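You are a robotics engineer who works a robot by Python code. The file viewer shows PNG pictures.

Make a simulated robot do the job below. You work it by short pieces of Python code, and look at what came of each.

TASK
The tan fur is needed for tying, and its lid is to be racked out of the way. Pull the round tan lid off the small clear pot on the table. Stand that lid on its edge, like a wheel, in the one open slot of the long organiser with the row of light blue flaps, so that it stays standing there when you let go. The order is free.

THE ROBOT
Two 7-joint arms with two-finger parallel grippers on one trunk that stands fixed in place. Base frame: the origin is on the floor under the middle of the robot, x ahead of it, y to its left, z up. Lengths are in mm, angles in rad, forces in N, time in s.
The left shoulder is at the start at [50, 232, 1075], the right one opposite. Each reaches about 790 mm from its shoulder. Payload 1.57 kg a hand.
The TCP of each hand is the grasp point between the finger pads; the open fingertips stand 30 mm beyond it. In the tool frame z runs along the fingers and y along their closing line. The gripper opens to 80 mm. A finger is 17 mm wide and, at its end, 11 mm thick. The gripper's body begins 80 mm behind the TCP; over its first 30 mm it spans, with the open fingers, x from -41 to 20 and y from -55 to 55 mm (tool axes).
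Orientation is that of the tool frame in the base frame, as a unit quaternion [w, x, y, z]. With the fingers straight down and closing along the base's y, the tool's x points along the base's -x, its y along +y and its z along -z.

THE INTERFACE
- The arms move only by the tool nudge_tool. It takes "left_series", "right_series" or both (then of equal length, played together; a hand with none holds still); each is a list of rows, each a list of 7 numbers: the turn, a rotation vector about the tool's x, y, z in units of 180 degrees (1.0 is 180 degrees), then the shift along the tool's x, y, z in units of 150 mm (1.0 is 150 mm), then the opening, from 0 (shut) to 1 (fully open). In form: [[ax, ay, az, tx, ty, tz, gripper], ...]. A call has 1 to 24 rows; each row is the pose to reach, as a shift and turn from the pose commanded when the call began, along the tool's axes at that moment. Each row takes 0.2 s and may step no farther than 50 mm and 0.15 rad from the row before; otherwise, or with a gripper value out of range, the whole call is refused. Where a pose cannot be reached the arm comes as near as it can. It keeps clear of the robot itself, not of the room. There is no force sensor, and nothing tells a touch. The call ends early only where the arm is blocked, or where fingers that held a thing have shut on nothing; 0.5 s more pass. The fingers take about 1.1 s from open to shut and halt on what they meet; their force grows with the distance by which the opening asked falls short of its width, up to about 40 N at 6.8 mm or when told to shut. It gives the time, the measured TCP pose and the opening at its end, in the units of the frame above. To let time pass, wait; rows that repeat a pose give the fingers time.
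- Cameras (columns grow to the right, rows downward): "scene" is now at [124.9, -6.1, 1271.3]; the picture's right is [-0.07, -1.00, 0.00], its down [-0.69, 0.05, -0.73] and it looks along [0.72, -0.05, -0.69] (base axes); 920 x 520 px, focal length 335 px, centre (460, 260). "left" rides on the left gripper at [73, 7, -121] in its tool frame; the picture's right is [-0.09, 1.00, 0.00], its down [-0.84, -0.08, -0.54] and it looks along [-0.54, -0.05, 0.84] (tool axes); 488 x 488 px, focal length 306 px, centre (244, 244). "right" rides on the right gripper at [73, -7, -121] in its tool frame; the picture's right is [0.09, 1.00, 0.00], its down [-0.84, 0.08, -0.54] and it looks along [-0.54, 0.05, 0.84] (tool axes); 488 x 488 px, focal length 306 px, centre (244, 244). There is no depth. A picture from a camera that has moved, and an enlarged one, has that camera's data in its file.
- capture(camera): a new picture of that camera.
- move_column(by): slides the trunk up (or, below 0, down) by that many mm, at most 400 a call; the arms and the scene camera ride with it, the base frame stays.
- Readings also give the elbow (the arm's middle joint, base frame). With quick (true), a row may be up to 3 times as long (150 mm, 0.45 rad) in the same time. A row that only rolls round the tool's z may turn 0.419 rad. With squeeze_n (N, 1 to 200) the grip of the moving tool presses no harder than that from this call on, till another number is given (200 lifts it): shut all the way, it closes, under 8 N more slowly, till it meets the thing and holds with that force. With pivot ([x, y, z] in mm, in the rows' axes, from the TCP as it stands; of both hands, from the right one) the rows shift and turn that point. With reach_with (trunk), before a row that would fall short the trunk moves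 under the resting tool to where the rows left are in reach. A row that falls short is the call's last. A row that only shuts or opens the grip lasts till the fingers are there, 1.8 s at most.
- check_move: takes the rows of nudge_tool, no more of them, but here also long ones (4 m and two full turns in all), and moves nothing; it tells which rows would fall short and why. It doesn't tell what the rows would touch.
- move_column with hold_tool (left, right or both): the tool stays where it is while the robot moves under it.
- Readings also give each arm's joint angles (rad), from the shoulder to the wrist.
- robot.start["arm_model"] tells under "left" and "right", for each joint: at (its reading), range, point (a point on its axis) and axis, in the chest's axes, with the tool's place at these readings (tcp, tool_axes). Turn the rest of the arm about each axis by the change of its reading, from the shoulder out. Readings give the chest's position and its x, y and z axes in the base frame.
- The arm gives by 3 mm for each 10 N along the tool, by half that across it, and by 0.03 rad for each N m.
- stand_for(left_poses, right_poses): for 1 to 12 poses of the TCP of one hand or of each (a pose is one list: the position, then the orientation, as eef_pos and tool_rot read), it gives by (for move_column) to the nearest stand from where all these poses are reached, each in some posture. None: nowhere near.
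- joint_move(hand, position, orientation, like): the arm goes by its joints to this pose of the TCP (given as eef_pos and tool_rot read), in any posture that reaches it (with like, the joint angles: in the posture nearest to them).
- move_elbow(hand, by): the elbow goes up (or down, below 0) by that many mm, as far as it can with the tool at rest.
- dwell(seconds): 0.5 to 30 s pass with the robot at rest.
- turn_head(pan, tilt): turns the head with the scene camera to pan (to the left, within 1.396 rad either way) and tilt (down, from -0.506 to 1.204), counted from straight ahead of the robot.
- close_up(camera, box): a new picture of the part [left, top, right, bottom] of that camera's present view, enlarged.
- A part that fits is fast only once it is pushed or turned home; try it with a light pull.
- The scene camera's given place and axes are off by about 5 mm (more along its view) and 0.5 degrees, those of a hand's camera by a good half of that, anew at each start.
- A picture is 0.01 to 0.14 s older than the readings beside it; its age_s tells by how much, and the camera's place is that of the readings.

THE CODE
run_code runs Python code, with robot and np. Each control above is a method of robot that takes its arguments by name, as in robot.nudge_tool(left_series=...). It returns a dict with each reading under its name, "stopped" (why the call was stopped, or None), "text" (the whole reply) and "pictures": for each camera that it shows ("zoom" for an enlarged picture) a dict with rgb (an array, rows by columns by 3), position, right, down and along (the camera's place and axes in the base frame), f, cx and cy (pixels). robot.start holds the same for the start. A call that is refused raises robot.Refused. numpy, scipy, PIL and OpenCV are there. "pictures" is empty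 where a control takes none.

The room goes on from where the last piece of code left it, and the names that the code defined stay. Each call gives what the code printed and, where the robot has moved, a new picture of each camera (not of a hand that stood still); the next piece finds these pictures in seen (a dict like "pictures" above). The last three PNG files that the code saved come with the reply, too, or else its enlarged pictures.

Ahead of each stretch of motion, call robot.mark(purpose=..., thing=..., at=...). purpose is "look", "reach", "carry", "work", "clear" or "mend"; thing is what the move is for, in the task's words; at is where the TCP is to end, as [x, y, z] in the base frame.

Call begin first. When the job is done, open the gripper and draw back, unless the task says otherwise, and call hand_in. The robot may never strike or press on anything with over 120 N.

Request:
begin()

```text
The code runs in /workdir/runs/start0.
t: 0.0
left_eef_pos: [485.2, 138.4, 1047.4]
left_tool_rot: [0.0, -0.001, 1.0, 0.0]
left_finger_gap: 80.1
left_joint angles: [1.834, 0.445, -1.354, 1.328, 1.735, -1.943, 0.942]
left_elbow: [315.0, 341.0, 1149.0]
right_eef_pos: [509.5, -252.1, 990.7]
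right_tool_rot: [0.0, 0.0, 1.0, 0.0]
right_finger_gap: 80.1
right_joint angles: [1.607, 0.675, -1.196, 1.354, -1.63, 1.965, -2.468]
right_elbow: [292.2, -403.0, 1089.6]
trunk travel left (down, up): [-244.0, 199.0]
chest position: [0.2, -1.1, 1074.4]
chest axes: [[1.0, -0.0002, 0.0], [0.0002, 1.0, 0.0], [0.0, 0.0, 1.0]]
head pan, tilt: [-0.072, 0.757]
at 0 s; pictures: scene, right, left
```

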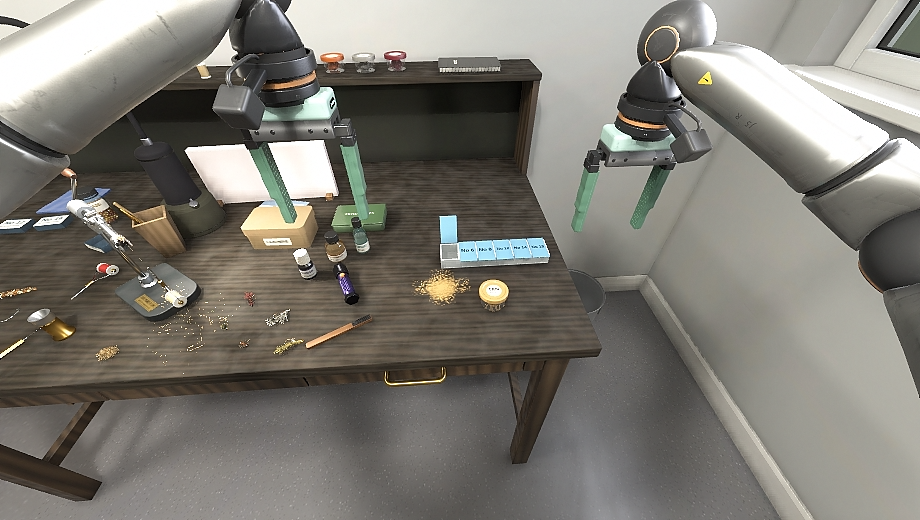

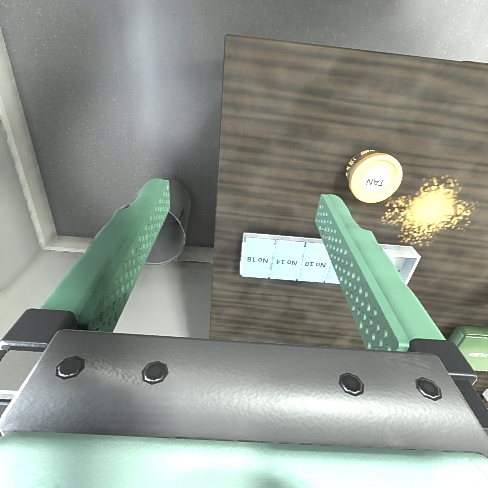

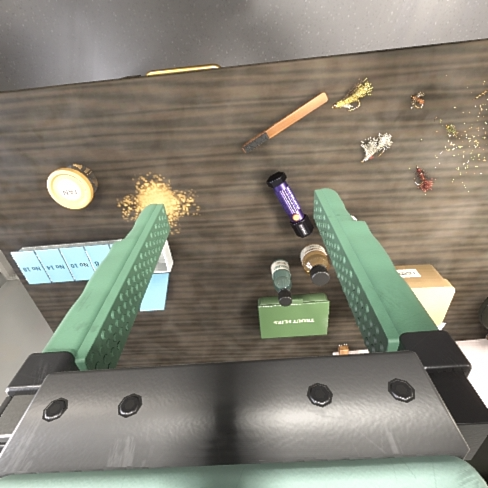

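```python
print(robot.start.keys())
for k,v in robot.start['pictures'].items():
    print(k,{a:b for a,b in v.items() if a!='rgb'})
print(robot.start['arm_model'])
r1=robot.close_up(camera='scene',box=[420,200,570,320])
r2=robot.close_up(camera='right',box=[320,125,430,235])
r3=robot.close_up(camera='left',box=[20,135,130,245])
for r in (r1,r2,r3):
    print(r['text'])
    print({a:(b if a!='rgb' else b.shape) for a,b in r['pictures']['zoom'].items()})
```

```text
dict_keys(['stopped', 'text', 't', 'left_eef_pos', 'left_tool_rot', 'left_finger_gap', 'left_joint angles', 'left_elbow', 'right_eef_pos', 'right_tool_rot', 'right_finger_gap', 'right_joint angles', 'right_elbow', 'trunk travel left (down, up)', 'chest position', 'chest axes', 'head pan, tilt', 'pictures', 'arm_model'])
scene {'position': array([ 124.9,   -6.1, 1271.3]), 'right': array([-0.0718, -0.9974,  0.    ]), 'down': array([-0.685 ,  0.0493, -0.7268]), 'along': array([ 0.725 , -0.0522, -0.6868]), 'f': 334.6, 'cx': 460.0, 'cy': 260.0, 'age_s': 0.093}
right {'position': array([ 437.5, -259.1, 1111.9]), 'right': array([-9.220e-02,  9.958e-01,  2.000e-04]), 'down': array([0.8365, 0.0773, 0.5424]), 'along': array([ 0.5401,  0.0502, -0.8401]), 'f': 306.5, 'cx': 244.0, 'cy': 244.0, 'age_s': 0.075}
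left {'position': array([ 413.6,  145. , 1168.9]), 'right': array([9.000e-02, 9.959e-01, 1.000e-04]), 'down': array([ 0.8361, -0.0757,  0.5432]), 'along': array([ 0.5411, -0.0488, -0.8396]), 'f': 306.5, 'cx': 244.0, 'cy': 244.0, 'age_s': 0.062}
{'left': {'at': [1.83434, 0.44436, -1.35472, 1.32907, 1.73503, -1.94255, 0.94283], 'range': [[-1.15192, 2.96706], [-0.40143, 2.56563], [-2.56563, 2.56563], [0.03491, 2.51327], [-2.86234, 2.86234], [-2.00713, 2.00713], [-3.00197, 3.00197]], 'point': [[50.0, 167.7, 0.0], [50.0, 232.1, 0.0], [127.0, 270.1, 20.8], [313.7, 341.0, 75.6], [378.9, 284.9, 111.8], [485.2, 138.9, 182.3], [485.2, 138.9, 127.3]], 'axis': [[0.0, -1.0, 0.0], [-0.2606, 0.0, 0.9655], [-0.8717, -0.4298, -0.2353], [0.3435, -0.1936, -0.919], [-0.548, 0.7533, -0.3635], [-0.8086, -0.5884, -0.0004], [-0.0005, 0.0, 1.0]], 'slides': [False, False, False, False, False, False, False], 'tcp': [485.3, 138.9, -27.7], 'tool_axes': [[-1.0, -0.0012, -0.0005], [-0.0012, 1.0, 0.0], [0.0005, 0.0, -1.0]]}, 'right': {'at': [1.6078, 0.67492, -1.19573, 1.35507, -1.63014, 1.96576, -2.46772], 'range': [[-1.15192, 2.96706], [-0.40143, 2.56563], [-2.56563, 2.56563], [0.03491, 2.51327], [-2.86234, 2.86234], [-2.00713, 2.00713], [-3.00197, 3.00197]], 'point': [[50.0, -167.7, 0.0], [50.0, -232.1, 0.0], [118.9, -287.3, 2.5], [291.1, -401.6, 16.2], [369.7, -364.4, 50.2], [509.5, -252.8, 124.8], [509.5, -252.8, 69.8]], 'axis': [[0.0, -1.0, 0.0], [0.0369, 0.0, -0.9993], [0.7802, -0.6249, 0.0288], [-0.2632, -0.2861, 0.9214], [0.7213, 0.5758, 0.3848], [-0.6239, 0.7815, 0.0], [0.0, 0.0, -1.0]], 'slides': [False, False, False, False, False, False, False], 'tcp': [509.5, -252.8, -85.2], 'tool_axes': [[-1.0, 0.0002, 0.0], [0.0002, 1.0, 0.0], [0.0, 0.0, -1.0]]}}
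4.33 times; it has an f, cx and cy of its own
{'position': array([ 124.9,   -6.1, 1271.3]), 'right': array([-0.0718, -0.9974,  0.    ]), 'down': array([-0.685 ,  0.0493, -0.7268]), 'along': array([ 0.725 , -0.0522, -0.6868]), 'f': 1450.0, 'cx': 308.3, 'cy': 260.0, 'age_s': 0.093, 'rgb': (520, 920, 3)}
4.44 times; it has an f, cx and cy of its own
{'position': array([ 437.5, -259.1, 1111.9]), 'right': array([-9.220e-02,  9.958e-01,  2.000e-04]), 'down': array([0.8365, 0.0773, 0.5424]), 'along': array([ 0.5401,  0.0502, -0.8401]), 'f': 1359.6, 'cx': -337.2, 'cy': 527.9, 'age_s': 0.075, 'rgb': (488, 488, 3)}
4.44 times; it has an f, cx and cy of its own
{'position': array([ 413.6,  145. , 1168.9]), 'right': array([9.000e-02, 9.959e-01, 1.000e-04]), 'down': array([ 0.8361, -0.0757,  0.5432]), 'along': array([ 0.5411, -0.0488, -0.8396]), 'f': 1359.6, 'cx': 993.7, 'cy': 483.6, 'age_s': 0.062, 'rgb': (488, 488, 3)}
at 0 s; pictures: 002_zoom.png, 003_zoom.png, 004_zoom.png
```

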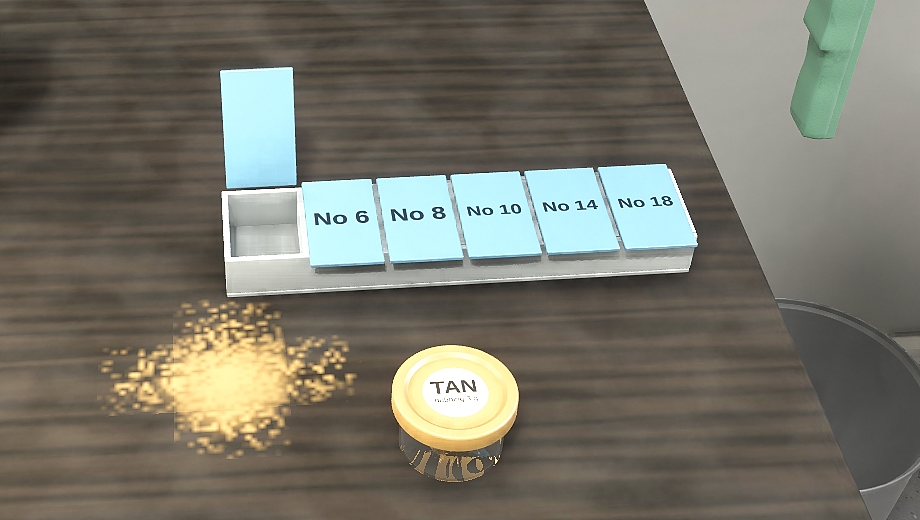

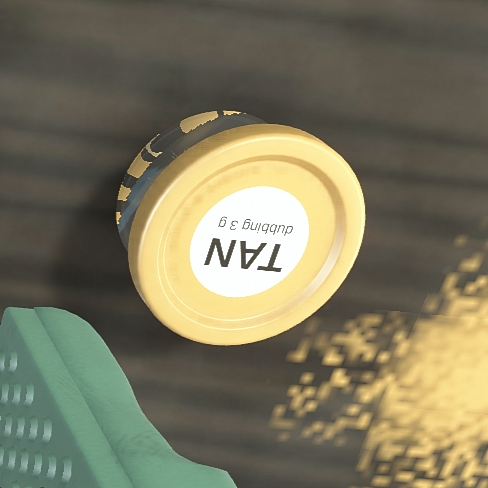

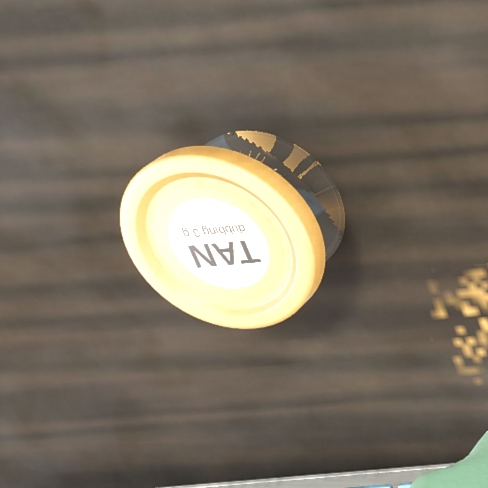

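```python
from PIL import Image, ImageDraw
from scipy.spatial.transform import Rotation as Rot
import cv2
def ray(p,u,v):
    d=p['along']+p['right']*(u-p['cx'])/p['f']+p['down']*(v-p['cy'])/p['f']
    return np.array(p['position']),d/np.linalg.norm(d)
def tri(*obs):
    A=np.zeros((3,3));b=np.zeros(3)
    rs=[ray(*o) for o in obs]
    for o,d in rs:
        M=np.eye(3)-np.outer(d,d);A+=M;b+=M@o
    x=np.linalg.solve(A,b)
    return x,[round(float(np.linalg.norm(np.cross(x-o,d))),2) for o,d in rs]
def onz(p,u,v,z):
    o,d=ray(p,u,v);return o+d*(z-o[2])/d[2]
def proj(p,X):
    X=np.array(X,float)-p['position'];z=X@p['along']
    return np.stack([p['cx']+p['f']*(X@p['right'])/z,p['cy']+p['f']*(X@p['down'])/z],-1)
S1,R1,L1=[r['pictures']['zoom'] for r in (r1,r2,r3)]
print(tri((S1,455,391),(R1,249,242),(L1,218,242)))
print(tri((R1,249,242),(L1,218,242)))
print(tri((R1,249,242),(S1,455,391)))
r4=robot.close_up(camera='scene',box=[430,205,490,275]);S2=r4['pictures']['zoom']
r5=robot.close_up(camera='right',box=[350,220,432,302]);R2=r5['pictures']['zoom']
r6=robot.close_up(camera='left',box=[110,230,200,320]);L2=r6['pictures']['zoom']
```

```text
(array([ 550.11134914, -101.41036555,  785.65605208]), [1.66, 1.81, 2.97])
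(array([ 550.42058259, -100.85624759,  786.86547032]), [2.26, 2.26])
(array([ 547.65086939, -101.60909032,  786.85291823]), [0.45, 0.45])
at 0 s; pictures: 005_zoom.png, 006_zoom.png, 007_zoom.png
```

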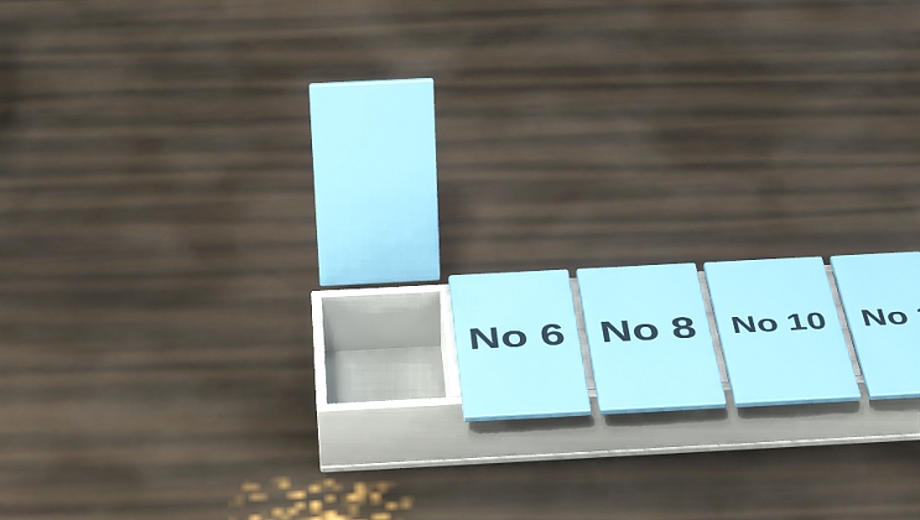

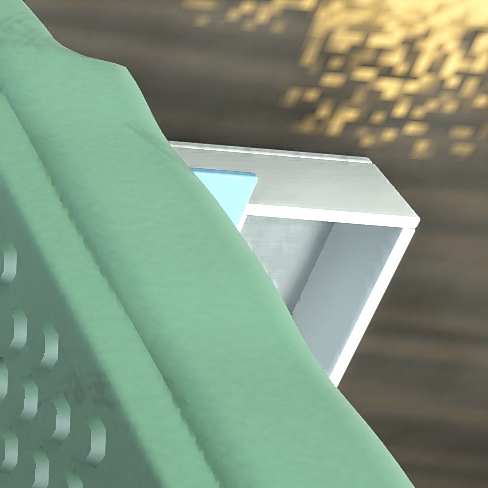

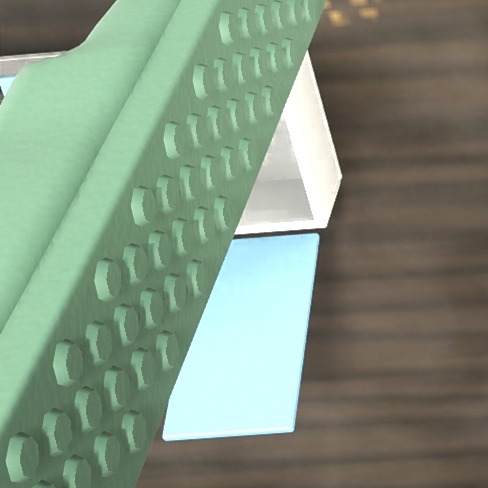

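```python
np.set_printoptions(precision=2,suppress=True)
print('FL top',tri((S2,317,411),(R2,419,218)))
print('FL bot',tri((S2,321,471),(R2,370,157)))
print('BL top',tri((S2,312,291),(L2,326,227)))
print('flap TL',tri((S2,309,84),(L2,294,430)))
print('flap TR',tri((S2,433,79),(L2,163,439)))
print('flap BL',tri((S2,320,284),(L2,319,235)))
print('No6 FL',tri((S2,464,417),(R2,257,175)))
print('inner FL',tri((S2,327,403),(R2,403,227)))
print('inner BL',tri((S2,323,297),(L2,314,218)))
S0,R0,L0=[robot.start['pictures'][k] for k in ('scene','right','left')]
print('table corner',tri((S0,600,348),(R0,226,35)))
for z in (770,775,778):
    print(z,[onz(S2,u,v,z)[:2] for u,v in [(327,403),(445,397),(439,292),(323,297)]])
for z in (786,):
    print([onz(S1,u,v,z)[:2] for u,v in [(392,392),(519,392),(452,346),(457,438)]])
    print([onz(R1,u,v,z)[:2] for u,v in [(133,265),(366,210),(225,345),(272,130)]])
r=robot.close_up(camera='scene',box=[460,265,530,320]);S3=r['pictures']['zoom']
r=robot.close_up(camera='scene',box=[315,40,415,85])
```

```text
FL top (array([651.19,  -2.05, 775.59]), [0.77, 0.77])
FL bot (array([650.57,  -2.27, 751.59]), [0.74, 0.74])
BL top (array([713.18,  -3.3 , 769.16]), [1.62, 1.62])
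flap TL (array([737.18,  -5.38, 830.37]), [1.53, 1.53])
flap TR (array([736.82, -42.68, 830.69]), [1.65, 1.65])
flap BL (array([715.51,  -5.86, 769.85]), [1.6, 1.6])
No6 FL (array([641.67, -44.3 , 778.82]), [0.37, 0.37])
inner FL (array([653.58,  -5.09, 776.25]), [0.7, 0.7])
inner BL (array([709.85,  -6.44, 769.04]), [1.32, 1.32])
table corner (array([ 430.2 , -277.15,  750.42]), [0.22, 0.22])
770 [array([659.29,  -5.33]), array([659.37, -40.14]), array([706.87, -41.5 ]), array([707.08,  -5.67])]
775 [array([653.96,  -5.34]), array([654.04, -39.8 ]), array([701.06, -41.14]), array([701.27,  -5.68])]
778 [array([650.76,  -5.34]), array([650.84, -39.6 ]), array([697.58, -40.93]), array([697.79,  -5.68])]
[array([549.31, -73.96]), array([ 545.26, -130.26]), array([ 575.19, -104.58]), array([521.1 , -98.93])]
[array([ 557.  , -128.16]), array([537.55, -74.66]), array([576.52, -97.91]), array([ 520.38, -104.51])]
at 0 s; pictures: 008_zoom.png, 009_zoom.png
```

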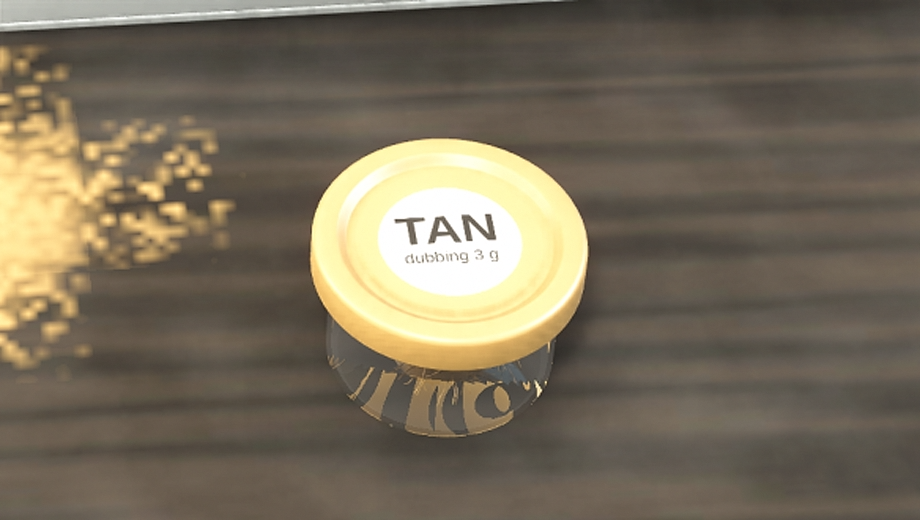

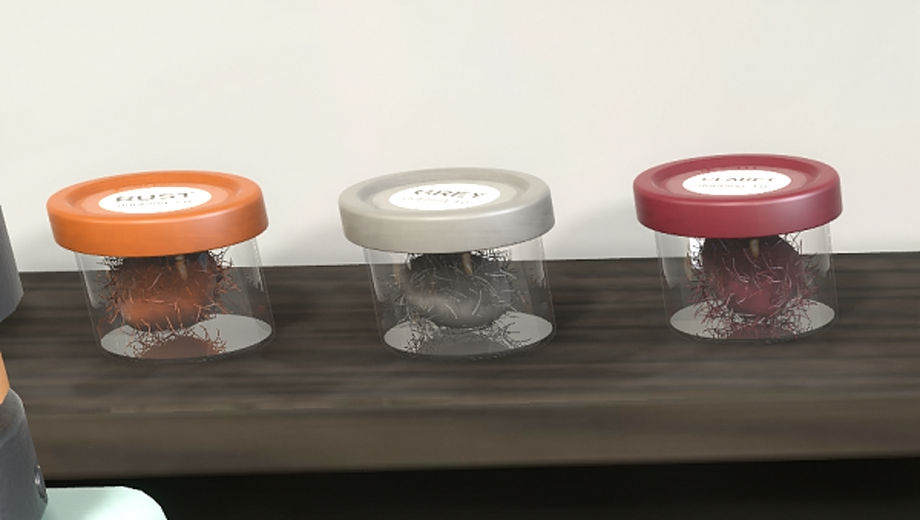

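```python
G1=robot.close_up(camera='scene',box=[540,80,740,245])['pictures']['zoom']
G2=robot.close_up(camera='scene',box=[200,50,400,235])['pictures']['zoom']
G3=robot.close_up(camera='left',box=[270,170,470,370])['pictures']['zoom']
```

```text
at 0 s; pictures: 010_zoom.png, 011_zoom.png, 012_zoom.png
```

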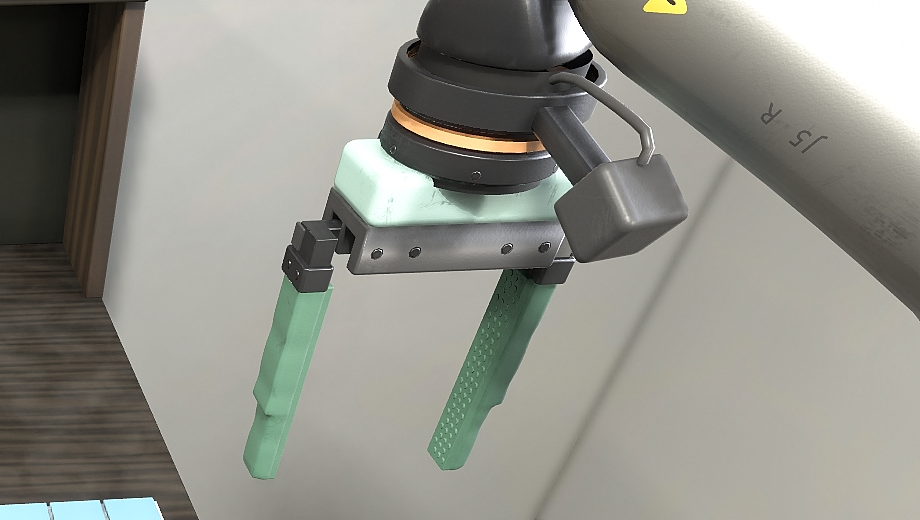

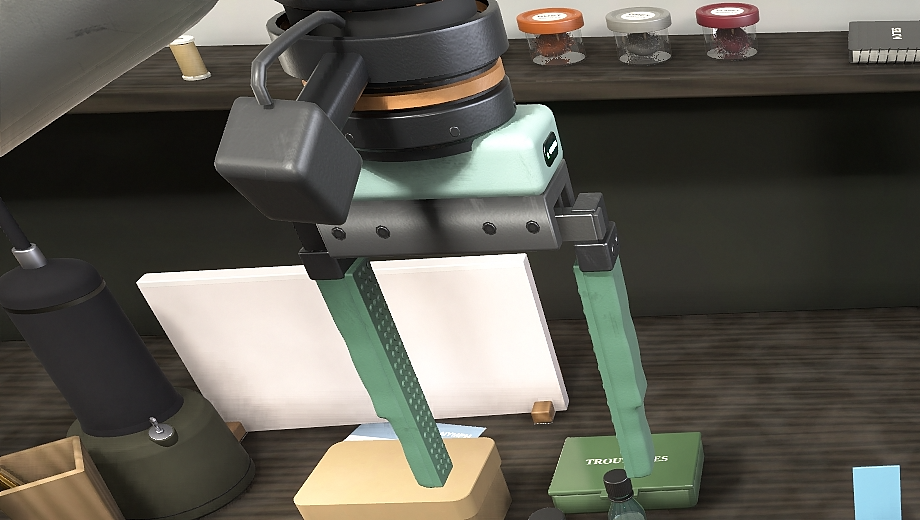

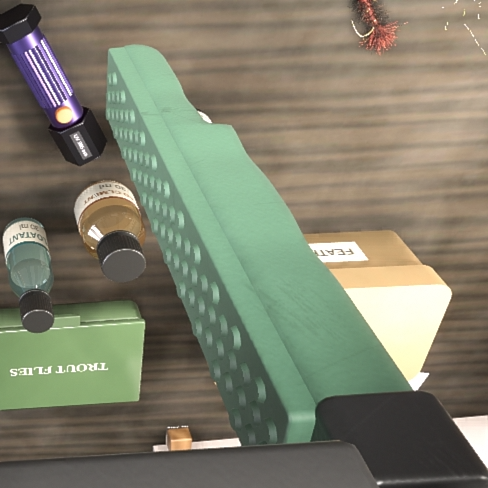

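```python
def qR(q): return Rot.from_quat([q[1],q[2],q[3],q[0]]).as_matrix()
def Rq(R):
    q=Rot.from_matrix(R).as_quat();return [q[3],q[0],q[1],q[2]]
st=robot.start
pose={h:(np.array(st[h+'_eef_pos'],float),qR(st[h+'_tool_rot'])) for h in('left','right')}
def ontool(p,u,v,P,axis,val):
    o,d=ray(p,u,v);t,R=P;o=R.T@(o-t);d=R.T@d
    return o+d*(val-o[axis])/d[axis]
for uv in [(108,49),(106,110),(290,412),(236,440),(170,290),(200,230)]:
    print(uv,ontool(G3,*uv,pose['left'],1,40))
print()
for uv in [(428,451),(441,469),(503,270),(531,283),(465,360),(487,372)]:
    print(uv,ontool(G1,*uv,pose['right'],1,-40))
def circ(c,r,n=90,ax=(np.array([1.,0,0]),np.array([0,1.,0]))):
    a=np.linspace(0,2*np.pi,n);return np.array(c)+r*(np.outer(np.cos(a),ax[0])+np.outer(np.sin(a),ax[1]))
def overlay(p,polys,name,scale=1,cols=('red','lime','cyan','magenta','yellow','blue')):
    im=Image.fromarray(p['rgb'].astype(np.uint8));im=im.resize((im.width*scale,im.height*scale),Image.LANCZOS);d=ImageDraw.Draw(im)
    for i,P in enumerate(polys):
        uv=proj(p,P)*scale;d.line([tuple(x) for x in uv],fill=cols[i%len(cols)],width=1)
    im.save(name)
from scipy.optimize import least_squares
def cdist(p,pts,c,r):
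    uv=proj(p,circ(c,r,1500));return [np.min(np.linalg.norm(uv-np.array(q),axis=1)) for q in pts]
# scene view: lid top outline, lid bottom outline, pot bottom
top=[(312,230),(330,190),(370,157),(440,138),(500,148),(550,177),(585,230)]
bot=[(314,290),(335,325),(380,357),(450,371),(510,363),(555,337),(583,295)]
pb=[(327,350),(340,387),(380,422),(440,437),(500,425),(535,398),(553,360)]
def f(x):
    cx,cy,r,zt,zb,rp=x
    return cdist(S3,top,(cx,cy,zt),r-0.7)+cdist(S3,bot,(cx,cy,zb),r)+cdist(S3,pb,(cx,cy,750.5),rp)
s=least_squares(f,[548,-101,28,787,777,24],diff_step=1e-4);print(s.x,np.abs(s.fun).max())
cx,cy,r,zt,zb,rp=s.x
P=[circ((cx,cy,zt),r-.7),circ((cx,cy,zb),r),circ((cx,cy,750.5),rp)]
overlay(S3,P,'a.png');overlay(R1,P,'b.png',2);overlay(L1,P,'c.png',2)
```

```text
(108, 49) [-0.31 40.   40.52]
(106, 110) [-16.18  40.    40.41]
(290, 412) [  0.91  40.   -65.21]
(236, 440) [-18.06  40.   -54.24]
(170, 290) [-20.63  40.   -20.21]
(200, 230) [  0.89  40.   -31.12]

(428, 451) [ -2.93 -40.    27.08]
(441, 469) [ 11.03 -40.    27.12]
(503, 270) [ -5.1  -40.   -66.35]
(531, 283) [ 14.39 -40.   -70.81]
(465, 360) [ -4.55 -40.   -22.68]
(487, 372) [ 12.35 -40.   -27.26]
[ 548.75 -102.26   28.52  784.95  777.16   23.89] 2.353564557973295
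at 0 s; pictures: a.png, b.png, c.png
```

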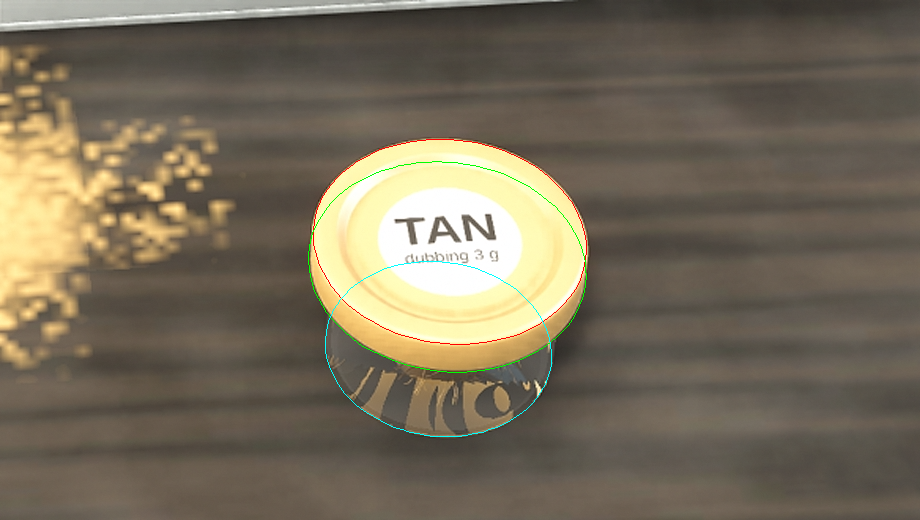

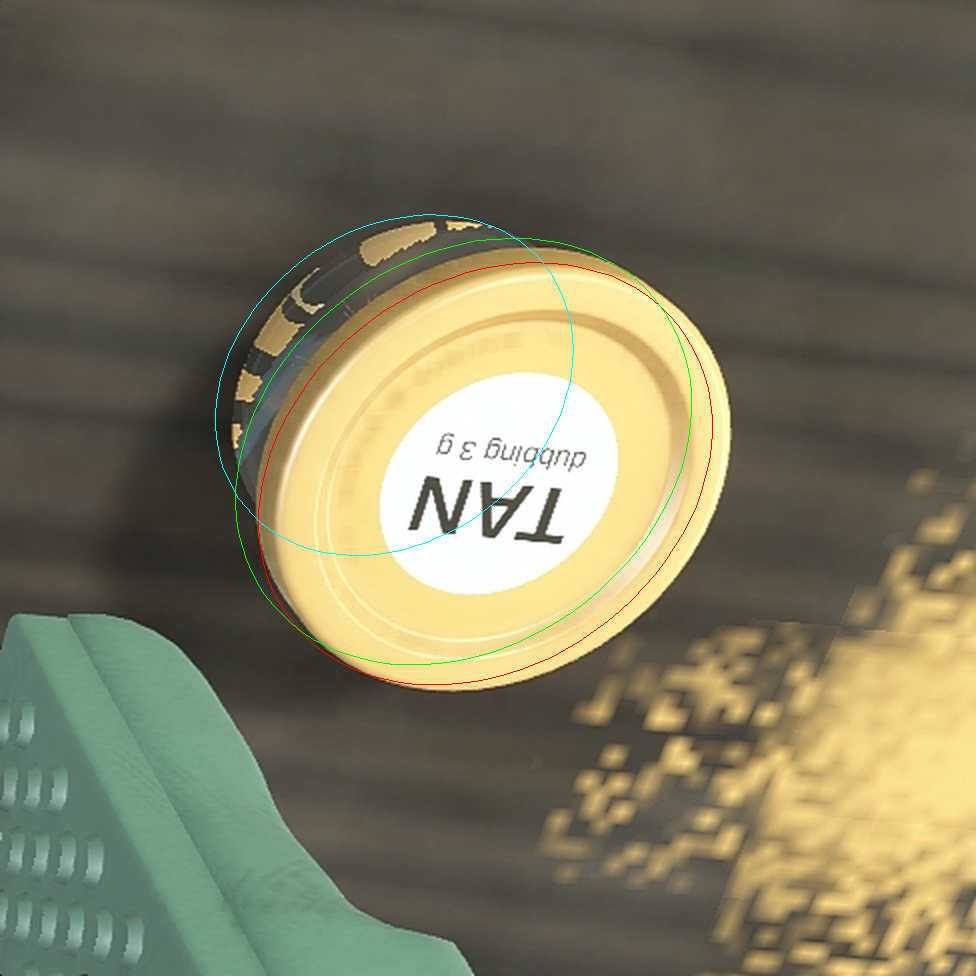

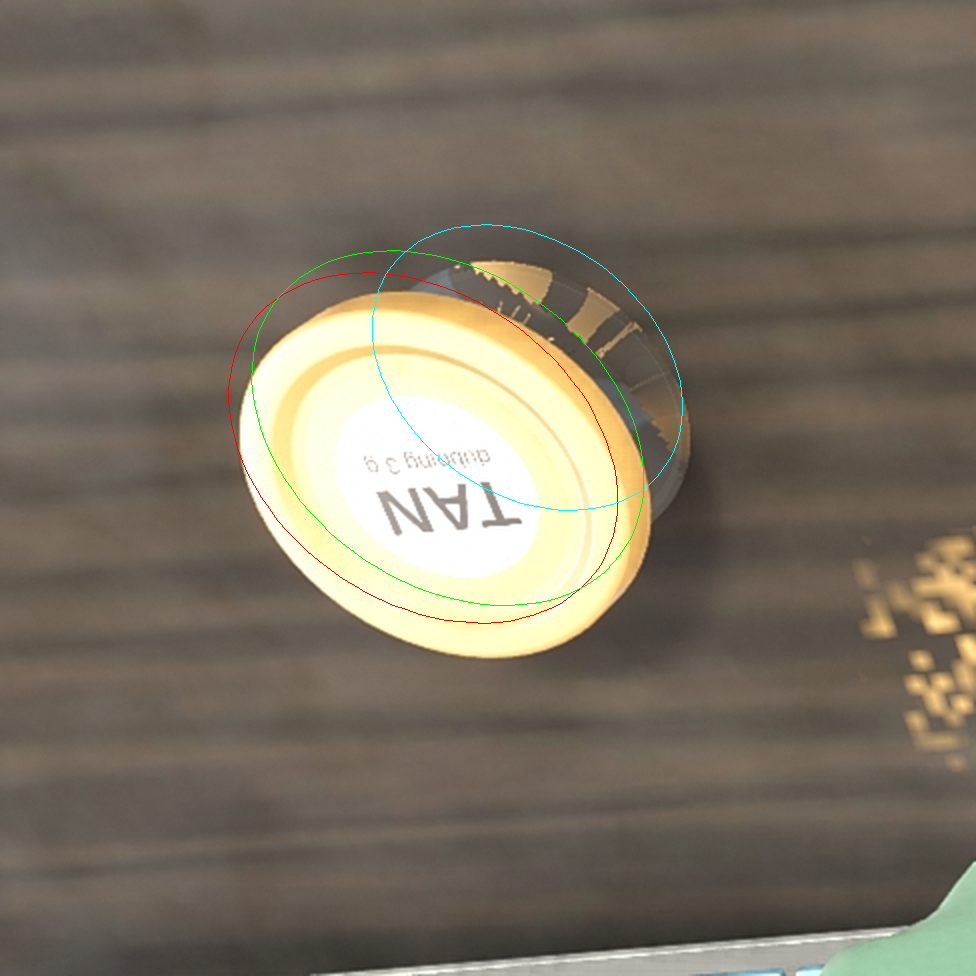

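```python
AM=robot.start['arm_model'];chest=np.array(st['chest position'],float)
def fk(h,q,ch=None,full=False):
    m=AM[h];ch=chest if ch is None else ch
    R=np.eye(3);t=np.zeros(3);pts=[]
    for i in range(7):
        a=np.array(m['axis'][i]);a=a/np.linalg.norm(a);p=np.array(m['point'][i])
        pts.append(R@p+t+ch)
        Ri=Rot.from_rotvec(a*(q[i]-m['at'][i])).as_matrix()
        t=t+R@(p-Ri@p);R=R@Ri
    T=R@np.array(m['tcp'])+t+ch;RR=R@np.array(m['tool_axes']).T
    return (T,RR,np.array(pts)) if full else (T,RR)
def ik(h,P,q0,ch=None,w=0.5):
    lo,hi=np.array(AM[h]['range']).T
    def f(q):
        t,R=fk(h,q,ch);return np.r_[t-P[0],300*Rot.from_matrix(R@P[1].T).as_rotvec(),w*(q-q0)]
    s=least_squares(f,np.clip(q0,lo+.021,hi-.021),bounds=(lo+.02,hi-.02))
    return s.x,np.linalg.norm(s.fun[:6])
def ori(az,tilt,camup=True,roll=0):
    az,tilt=np.radians([az,tilt])
    z=np.array([np.cos(az)*np.cos(tilt),np.sin(az)*np.cos(tilt),-np.sin(tilt)])
    y=np.array([np.sin(az),-np.cos(az),0])*(1 if camup else -1)
    R=np.stack([np.cross(y,z),y,z],1)
    return R@Rot.from_rotvec([0,0,np.radians(roll)]).as_matrix()
rng=np.random.default_rng(0)
def sols(h,P,n=25,ch=None):
    lo,hi=np.array(AM[h]['range']).T;out=[]
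    for i in range(n):
        q0=np.array(AM[h]['at']) if i==0 else rng.uniform(lo,hi)
        q,e=ik(h,P,q0,ch,0.05)
        if e<1: out.append((q,fk(h,q,ch,True)[2][3]))
    return out
pot=np.array([549,-101,762.])
for h,az in (('left',-30),('left',-10),('right',20),('right',60)):
  for cu in (True,False):
    R=ori(az,20,cu);P=(pot-R[:,2]*22,R)
    q,e=ik(h,P,np.array(AM[h]['at']))
    print(h,az,cu,q,round(e,1),fk(h,q,None,True)[2][3])
```

```text
left -30 True [ 0.72  0.2  -1.31  1.52  2.83  0.75  1.19] 0.0 [247.42 269.99 858.3 ]
left -30 False [ 1.07  0.21 -1.75  1.52 -0.28 -0.86  1.65] 0.0 [303.93 273.78 929.82]
left -10 True [ 0.21 -0.32 -0.69  1.39  2.25  0.76  0.84] 0.0 [123.37 126.71 808.16]
left -10 False [ 1.25 -0.08 -2.03  1.39 -0.01 -1.3   1.98] 0.0 [324.74 189.56 974.3 ]
right 20 True [ 0.57  0.7  -1.16  1.86 -0.33 -0.71 -1.86] 0.0 [ 185.23 -409.81  880.24]
right 20 False [ 0.14  0.37 -0.43  1.84 -2.84  0.58 -2.98] 29.5 [ 105.88 -332.49  802.07]
right 60 True [ 0.7   0.78 -1.06  1.46 -0.92  0.46 -1.34] 0.0 [ 200.29 -428.46  911.71]
right 60 False [ 1.33  0.8  -2.03  1.46 -2.51 -0.39 -2.48] 0.0 [ 260.71 -430.89 1013.35]
at 0 s; pictures: none, as the robot has not moved
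```

```python
from scipy.spatial.transform import Slerp
cmd={h:(pose[h][0].copy(),pose[h][1].copy()) for h in pose}
def row(h,P,g,base=None):
    t0,R0=cmd[h] if base is None else base
    return [float(x) for x in np.r_[Rot.from_matrix(R0.T@P[1]).as_rotvec()/np.pi,R0.T@(P[0]-t0)/150,g]]
def interp(P,Q,s):
    return (P[0]+(Q[0]-P[0])*s,P[1]@Rot.from_rotvec(s*Rot.from_matrix(P[1].T@Q[1]).as_rotvec()).as_matrix())
def simq(h,ways,q=None,n=14,ch=None,show=True):
    q=np.array(AM[h]['at']) if q is None else np.array(q);P=fk(h,q,ch)
    for W in ways:
        tot=0;em=0;m6=9
        for s in np.linspace(0,1,n+1)[1:]:
            q2,e=ik(h,interp(P,W,s),q,ch);tot=tot+abs(q2-q);q=q2;em=max(em,e);m6=min(m6,abs(q[5]))
        if show: print('  ',h,q,'err',round(em,1),'min|q6|',round(m6,2),'travel',round(float(tot.sum()),1),'elbow',fk(h,q,ch,True)[2][3].round())
        P=W
    return q
C=np.array([549.,-101.,0]);Z=np.array([0,0,1.])
def plan(azB,camup,H,tA=0,rho=30,beta=45,azH=None):
    azH=azB if azH is None else azH
    u=np.array([np.cos(np.radians(azB)),np.sin(np.radians(azB)),0])
    RB=ori(azB,17);tip=C+u*5+Z*760.5
    B1=(tip-RB[:,2]*30,RB);B0=(B1[0]-u*55+Z*35,RB)
    RA=ori(azB+90,90,camup);A1=(C+Z*802,RA);A0=(C+Z*860,RA);A2=(C+Z*840,RA)
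    uH=np.array([np.cos(np.radians(azH)),np.sin(np.radians(azH)),0])
    T=Rot.from_rotvec(-uH*np.radians(tA)).as_matrix()
    RA3=T@ori(azH+90,0,camup,-rho);A3=(H-RA3[:,2]*20,RA3)
    RB3=T@ori(azH,beta);B3=(H-RB3[:,2]*38,RB3);B2=(H-RB3[:,2]*85,RB3)
    RS=ori(0,beta);B4=(np.array([677,-23,820])-RS[:,2]*38,RS);B5=(np.array([677,-23,788])-RS[:,2]*38,RS)
    A4=(A3[0]-RA3[:,2]*70,RA3)
    return [B0,B1,B1,B1,B0,B2,B3,B3,B4,B5],[A0,A0,A1,A2,A2,A3,A3,A4,A4,A4]
for azB,camup in((-30,True),(-60,False),(-45,True)):
    Bs,As=plan(azB,camup,np.array([560,-70,880.]),tA=20)
    print(azB,camup)
    r=robot.check_move(left_series=[row('left',P,.7) for P in Bs],right_series=[row('right',P,.7) for P in As]);print(r['text'])
    simq('left',[Bs[i] for i in(0,1,5,6,8,9)]);simq('right',[As[i] for i in (0,2,3,5,7)])
```

```text
-30 True
left hand would fall short: row 1, 2, 3, 4, 5, 6, 7, 8, 9, 10 (row 1: the arm would meet the robot's body; short by 21.0 mm and 0.175 rad; another posture of the arm reaches the last pose; with reach_with the robot looks for a place from which the rows are in reach)
   left [-0.04 -0.23 -0.5   1.84 -0.07 -0.64  2.98] err 0.0 min|q6| 0.64 travel 10.4 elbow [ 58. 156. 789.]
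   left [ 0.12 -0.29 -0.45  1.52 -0.06 -0.48  2.98] err 0.0 min|q6| 0.48 travel 0.8 elbow [101. 138. 799.]
   left [ 0.6  -0.38 -0.06  1.8   0.26 -1.75  2.98] err 35.6 min|q6| 0.59 travel 2.9 elbow [221. 120. 861.]
   left [ 0.6  -0.38 -0.1   1.65  0.26 -1.58  2.98] err 35.4 min|q6| 1.58 travel 0.4 elbow [220. 120. 860.]
   left [ 0.71 -0.38  0.    1.27 -0.17 -1.17  2.98] err 106.8 min|q6| 1.17 travel 1.4 elbow [243. 121. 880.]
   left [ 0.67 -0.38  0.02  1.22 -0.17 -1.08  2.98] err 106.6 min|q6| 1.08 travel 0.2 elbow [235. 122. 872.]
   right [ 1.39  0.25 -1.24  1.09 -1.86  1.74 -0.26] err 0.0 min|q6| 1.74 travel 3.6 elbow [ 337. -288. 1029.]
   right [ 1.3   0.24 -1.28  1.06 -1.91  1.63 -0.28] err 0.0 min|q6| 1.63 travel 0.3 elbow [ 331. -286. 1002.]
   right [ 1.36  0.25 -1.26  1.09 -1.88  1.7  -0.26] err 0.0 min|q6| 1.63 travel 0.2 elbow [ 335. -288. 1019.]
   right [ 0.77  0.73 -0.82  1.67 -1.51  0.65 -1.18] err 0.0 min|q6| 0.65 travel 4.6 elbow [ 219. -418.  918.]
   right [ 0.67  0.93 -0.7   1.81 -1.35  0.68 -1.23] err 0.0 min|q6| 0.65 travel 0.8 elbow [ 178. -462.  939.]
-60 False
left hand would fall short: row 9, 10 (row 9: the arm would meet the robot's body; short by 68.0 mm and 0.768 rad; another posture of the arm reaches the last pose; with reach_with the robot looks for a place from which the rows are in reach)
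   left [ 0.73  0.53 -1.14  1.64  1.18 -0.29  2.81] err 0.0 min|q6| 0.29 travel 6.6 elbow [232. 365. 884.]
   left [ 0.81  0.34 -1.25  1.35  1.43 -0.19  2.56] err 0.0 min|q6| 0.19 travel 1.3 elbow [260. 311. 883.]
   left [ 1.01  0.18 -0.55  1.37  1.23 -1.49  2.98] err 0.0 min|q6| 0.27 travel 4.1 elbow [306. 273. 933.]
   left [ 0.99  0.1  -0.6   1.27  1.18 -1.41  2.94] err 0.0 min|q6| 1.41 travel 0.4 elbow [305. 250. 926.]
   left [ 0.71 -0.38  0.    1.27 -0.17 -1.17  2.98] err 106.8 min|q6| 1.17 travel 3.4 elbow [243. 121. 880.]
   left [ 0.67 -0.38  0.02  1.22 -0.17 -1.08  2.98] err 106.6 min|q6| 1.08 travel 0.2 elbow [235. 122. 872.]
   right [ 1.44  0.26 -1.34  1.09 -1.77  1.68 -2.86] err 0.0 min|q6| 1.68 travel 1.8 elbow [ 338. -291. 1042.]
   right [ 1.35  0.26 -1.38  1.06 -1.82  1.58 -2.88] err 0.0 min|q6| 1.58 travel 0.3 elbow [ 334. -289. 1014.]
   right [ 1.41  0.26 -1.35  1.09 -1.79  1.65 -2.87] err 0.0 min|q6| 1.59 travel 0.2 elbow [ 336. -291. 1032.]
   right [ 0.67  0.67 -0.89  2.   -2.84  0.78 -2.98] err 0.8 min|q6| 0.78 travel 5.3 elbow [ 210. -404.  894.]
   right [ 0.57  0.86 -0.8   2.27 -2.82  0.84 -2.92] err 0.5 min|q6| 0.79 travel 0.8 elbow [ 171. -446.  910.]
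-45 True
left hand would fall short: row 9, 10 (row 9: joint 3, 5, 7 at its end (1 is at the shoulder); short by 90.0 mm and 0.803 rad; another posture of the arm reaches the last pose; with reach_with the robot looks for a place from which the rows are in reach)
   left [ 0.23  0.16 -0.63  1.81  0.44 -0.63  2.98] err 0.0 min|q6| 0.54 travel 8.9 elbow [134. 268. 794.]
   left [ 0.35  0.05 -0.69  1.49  0.47 -0.47  2.93] err 0.0 min|q6| 0.47 travel 0.8 elbow [167. 234. 803.]
   left [ 0.74 -0.27 -0.08  1.64  0.51 -1.8   2.98] err 0.0 min|q6| 0.56 travel 3.2 elbow [257. 151. 879.]
   left [ 0.72 -0.3  -0.12  1.51  0.47 -1.65  2.95] err 0.0 min|q6| 1.65 travel 0.4 elbow [251. 141. 878.]
   left [ 0.71 -0.38  0.    1.27 -0.17 -1.17  2.98] err 106.8 min|q6| 1.17 travel 1.7 elbow [243. 121. 880.]
   left [ 0.67 -0.38  0.02  1.22 -0.17 -1.08  2.98] err 106.6 min|q6| 1.08 travel 0.2 elbow [235. 122. 872.]
   right [ 1.38  0.25 -1.23  1.09 -1.87  1.74  0.  ] err 0.0 min|q6| 1.74 travel 3.9 elbow [ 337. -287. 1027.]
   right [ 1.29  0.24 -1.27  1.06 -1.92  1.64 -0.02] err 0.0 min|q6| 1.64 travel 0.3 elbow [ 331. -285. 1000.]
   right [ 1.35  0.25 -1.24  1.09 -1.89  1.71 -0.  ] err 0.0 min|q6| 1.64 travel 0.2 elbow [ 335. -287. 1018.]
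   right [ 0.87  0.82 -1.07  1.87 -2.3   0.45 -0.23] err 0.0 min|q6| 0.45 travel 4.0 elbow [ 219. -437.  944.]
   right [ 0.83  1.07 -1.03  2.09 -2.23  0.41 -0.2 ] err 0.0 min|q6| 0.41 travel 0.7 elbow [ 172. -484.  977.]
at 0 s; pictures: scene
```

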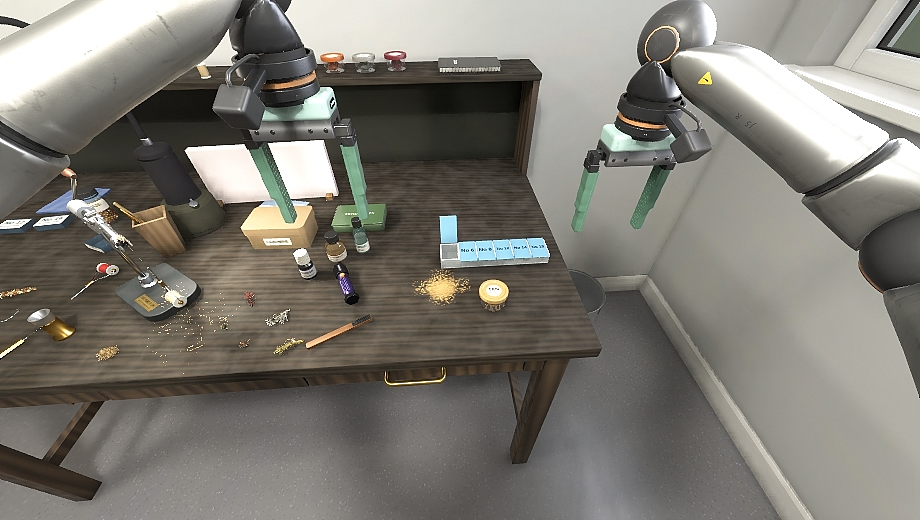

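```python
def hv(az): return np.array([np.cos(np.radians(az)),np.sin(np.radians(az)),0])
def plan2(azB,H,lean=15,tA=35,rho=25,beta=45,azH=None,azA=None,betaS=45):
    azH=azB if azH is None else azH
    azA=azB-90 if azA is None else azA
    u=hv(azB);RB=ori(azB,17);tip=C+u*5+Z*760.5
    B1=(tip-RB[:,2]*30,RB);B0=(B1[0]-u*55+Z*35,RB)
    RA=ori(azA,90-lean,False);A1=(C+Z*782-RA[:,2]*20,RA);A0=(A1[0]-RA[:,2]*60,RA);A2=(A1[0]+Z*40,RA)
    uH=hv(azH);T=Rot.from_rotvec(uH*np.radians(tA)).as_matrix()
    n=hv(azH-90)
    RA3=T@Rot.from_rotvec(n*np.radians(rho)).as_matrix()@ori(azH-90,-lean,False);A3=(H-RA3[:,2]*20,RA3)
    RB3=T@ori(azH,beta);B3=(H-RB3[:,2]*38,RB3);B2=(H-RB3[:,2]*85,RB3)
    RS=ori(0,betaS);B4=(np.array([677,-23,820])-RS[:,2]*38,RS);B5=(np.array([677,-23,788])-RS[:,2]*38,RS)
    A4=(A3[0]-RA3[:,2]*70,RA3)
    print('A3 z',RA3[:,2],'angle to A line',np.degrees(np.arccos(abs(RA3[:,1]@RB3[:,2]))),'axis',RA3@RA.T@Z,RB3[:,1])
    return [B0,B1,B1,B1,B0,B2,B3,B3,B4,B5],[A0,A0,A1,A2,A2,A3,A3,A4,A4,A4]
def ang(Ra,Rb): return np.degrees(np.linalg.norm(Rot.from_matrix(Ra.T@Rb).as_rotvec()))
for azB,H,kw in((55,[540,-40,900.],{}),(50,[540,-30,900.],dict(tA=45,azH=35)),(60,[540,-30,880.],dict(tA=60,azH=30,beta=40,rho=30))):
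    Bs,As=plan2(azB,np.array(H),**kw)
    print(azB,kw,'rot B',[round(ang(a[1],b[1])) for a,b in zip([cmd['right']]+Bs,Bs)],'A',[round(ang(a[1],b[1])) for a,b in zip([cmd['left']]+As,As)])
    r=robot.check_move(right_series=[row('right',P,.7) for P in Bs],left_series=[row('left',P,.7) for P in As]);print(r['text'])
    simq('right',[Bs[i] for i in(0,1,5,6,8,9)]);simq('left',[As[i] for i in (0,2,3,5,7)])
```

```text
A3 z [ 0.7  -0.62 -0.36] angle to A line 69.99999999999997 axis [-0.67  0.47  0.57] [ 0.67 -0.47 -0.57]
55 {} rot B [136, 0, 0, 0, 0, 45, 0, 0, 64, 0] A [38, 0, 0, 0, 0, 60, 0, 0, 0, 0]
right hand would fall short: row 9, 10 (row 9: the arm is stretched; short by 124.0 mm and 4.712 rad; another posture of the arm reaches the last pose; with reach_with the robot looks for a place from which the rows are in reach)
   right [ 0.5   0.98 -0.87  1.72 -0.91  0.39 -1.3 ] err 0.0 min|q6| 0.39 travel 5.7 elbow [ 147. -469.  926.]
   right [ 0.58  0.78 -0.95  1.53 -0.99  0.37 -1.32] err 0.0 min|q6| 0.37 travel 0.7 elbow [ 181. -428.  895.]
   right [ 1.38  0.76 -1.28  1.39 -0.96  1.12 -0.24] err 0.0 min|q6| 0.37 travel 3.8 elbow [ 273. -423. 1037.]
   right [ 1.34  0.68 -1.31  1.38 -1.01  1.03 -0.22] err 0.0 min|q6| 1.03 travel 0.3 elbow [ 287. -403. 1025.]
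   right [ 1.51  0.14 -1.76  1.18 -2.33  1.06  1.33] err 0.0 min|q6| 0.74 travel 5.1 elbow [ 344. -254. 1052.]
   right [ 1.45  0.12 -1.78  1.13 -2.38  1.01  1.36] err 0.0 min|q6| 1.01 travel 0.3 elbow [ 342. -249. 1035.]
   left [ 1.52 -0.08 -1.53  1.03  1.38 -1.35  0.51] err 0.0 min|q6| 1.35 travel 2.7 elbow [ 342.  188. 1061.]
   left [ 1.42 -0.16 -1.58  0.85  1.34 -1.24  0.43] err 0.0 min|q6| 1.24 travel 0.6 elbow [ 334.  164. 1031.]
   left [ 1.49 -0.15 -1.54  0.89  1.37 -1.31  0.44] err 0.0 min|q6| 1.25 travel 0.3 elbow [ 338.  168. 1052.]
   left [ 1.28  0.58 -1.55  1.92  0.27 -0.68  0.77] err 0.0 min|q6| 0.68 travel 4.2 elbow [ 297.  376. 1001.]
   left [ 1.31  0.78 -1.53  2.19  0.3  -0.75  0.78] err 0.0 min|q6| 0.69 travel 0.6 elbow [ 266.  424. 1017.]
A3 z [ 0.4  -0.76 -0.52] angle to A line 70.00000000000001 axis [-0.41  0.58  0.71] [ 0.41 -0.58 -0.71]
50 {'tA': 45, 'azH': 35} rot B [140, 0, 0, 0, 0, 51, 0, 0, 56, 0] A [43, 0, 0, 0, 0, 60, 0, 0, 0, 0]
right hand would fall short: row 9 (row 9: the arm is stretched; short by 120.0 mm and 4.765 rad; another posture of the arm reaches the last pose; with reach_with the robot looks for a place from which the rows are in reach)
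   right [ 0.53  1.02 -0.97  1.81 -1.01  0.2  -1.16] err 0.0 min|q6| 0.2 travel 6.0 elbow [ 144. -476.  936.]
   right [ 0.6   0.81 -1.05  1.6  -1.07  0.2  -1.18] err 0.0 min|q6| 0.19 travel 0.7 elbow [ 181. -435.  903.]
   right [ 1.63  0.93 -1.73  1.73 -0.82  0.57  0.08] err 0.0 min|q6| 0.12 travel 4.2 elbow [ 241. -458. 1082.]
   right [ 1.59  0.8  -1.76  1.66 -0.85  0.49  0.1 ] err 0.0 min|q6| 0.49 travel 0.4 elbow [ 269. -431. 1074.]
   right [ 1.87 -0.08 -2.43  1.18 -1.86  0.68  1.62] err 0.0 min|q6| 0.04 travel 7.0 elbow [ 334. -198. 1147.]
   right [ 1.8  -0.1  -2.47  1.13 -1.92  0.65  1.68] err 0.0 min|q6| 0.65 travel 0.3 elbow [ 338. -192. 1125.]
   left [ 1.52 -0.07 -1.52  1.02  1.39 -1.34  0.4 ] err 0.0 min|q6| 1.34 travel 2.8 elbow [ 342.  191. 1059.]
   left [ 1.42 -0.15 -1.57  0.85  1.36 -1.24  0.33] err 0.0 min|q6| 1.24 travel 0.6 elbow [ 335.  166. 1030.]
   left [ 1.49 -0.14 -1.53  0.88  1.39 -1.31  0.34] err 0.0 min|q6| 1.25 travel 0.3 elbow [ 338.  170. 1050.]
   left [ 1.32  0.62 -1.42  1.71  1.4  -0.57 -0.39] err 0.0 min|q6| 0.57 travel 3.7 elbow [ 295.  385. 1015.]
   left [ 1.36  0.82 -1.37  1.89  1.51 -0.63 -0.43] err 0.0 min|q6| 0.58 travel 0.7 elbow [ 261.  433. 1033.]
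A3 z [ 0.23 -0.65 -0.72] angle to A line 70.0 axis [-0.25  0.43  0.87] [ 0.25 -0.43 -0.87]
60 {'tA': 60, 'azH': 30, 'beta': 40, 'rho': 30} rot B [133, 0, 0, 0, 0, 65, 0, 0, 65, 0] A [34, 0, 0, 0, 0, 66, 0, 0, 0, 0]
right hand would fall short: row 6, 7, 8, 9, 10 (row 6: joint 5, 7 at its end (1 is at the shoulder); short by 24.0 mm and 1.065 rad; another posture of the arm reaches the last pose; with reach_with the robot looks for a place from which the rows are in reach)
   right [ 0.53  0.94 -0.84  1.61 -0.86  0.55 -1.38] err 0.0 min|q6| 0.55 travel 5.4 elbow [ 155. -462.  921.]
   right [ 0.59  0.74 -0.91  1.45 -0.93  0.52 -1.41] err 0.0 min|q6| 0.52 travel 0.6 elbow [ 188. -421.  893.]
   right [ 1.16  1.   -1.38  1.8  -0.84  0.43  0.1 ] err 0.0 min|q6| 0.42 travel 3.3 elbow [ 212. -471. 1008.]
   right [ 1.19  0.86 -1.44  1.71 -0.9   0.36  0.15] err 0.0 min|q6| 0.36 travel 0.5 elbow [ 244. -444. 1000.]
   right [ 1.65  0.09 -2.01  1.18 -2.16  0.94  1.45] err 0.0 min|q6| 0.1 travel 6.6 elbow [ 345. -242. 1090.]
   right [ 1.59  0.07 -2.03  1.13 -2.22  0.9   1.49] err 0.0 min|q6| 0.9 travel 0.3 elbow [ 345. -236. 1072.]
   left [ 1.53 -0.09 -1.54  1.03  1.37 -1.36  0.61] err 0.0 min|q6| 1.36 travel 2.7 elbow [ 341.  184. 1062.]
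   left [ 1.43 -0.17 -1.59  0.85  1.33 -1.25  0.53] err 0.0 min|q6| 1.25 travel 0.6 elbow [ 334.  161. 1032.]
   left [ 1.5  -0.16 -1.56  0.89  1.36 -1.32  0.54] err 0.0 min|q6| 1.26 travel 0.3 elbow [ 337.  165. 1053.]
   left [ 1.37  0.47 -1.37  1.49  1.59 -0.93 -0.67] err 0.0 min|q6| 0.93 travel 3.5 elbow [ 317.  347. 1023.]
   left [ 1.43  0.62 -1.3   1.63  1.67 -1.03 -0.67] err 0.0 min|q6| 0.94 travel 0.6 elbow [ 299.  387. 1045.]
at 0 s; pictures: scene
```

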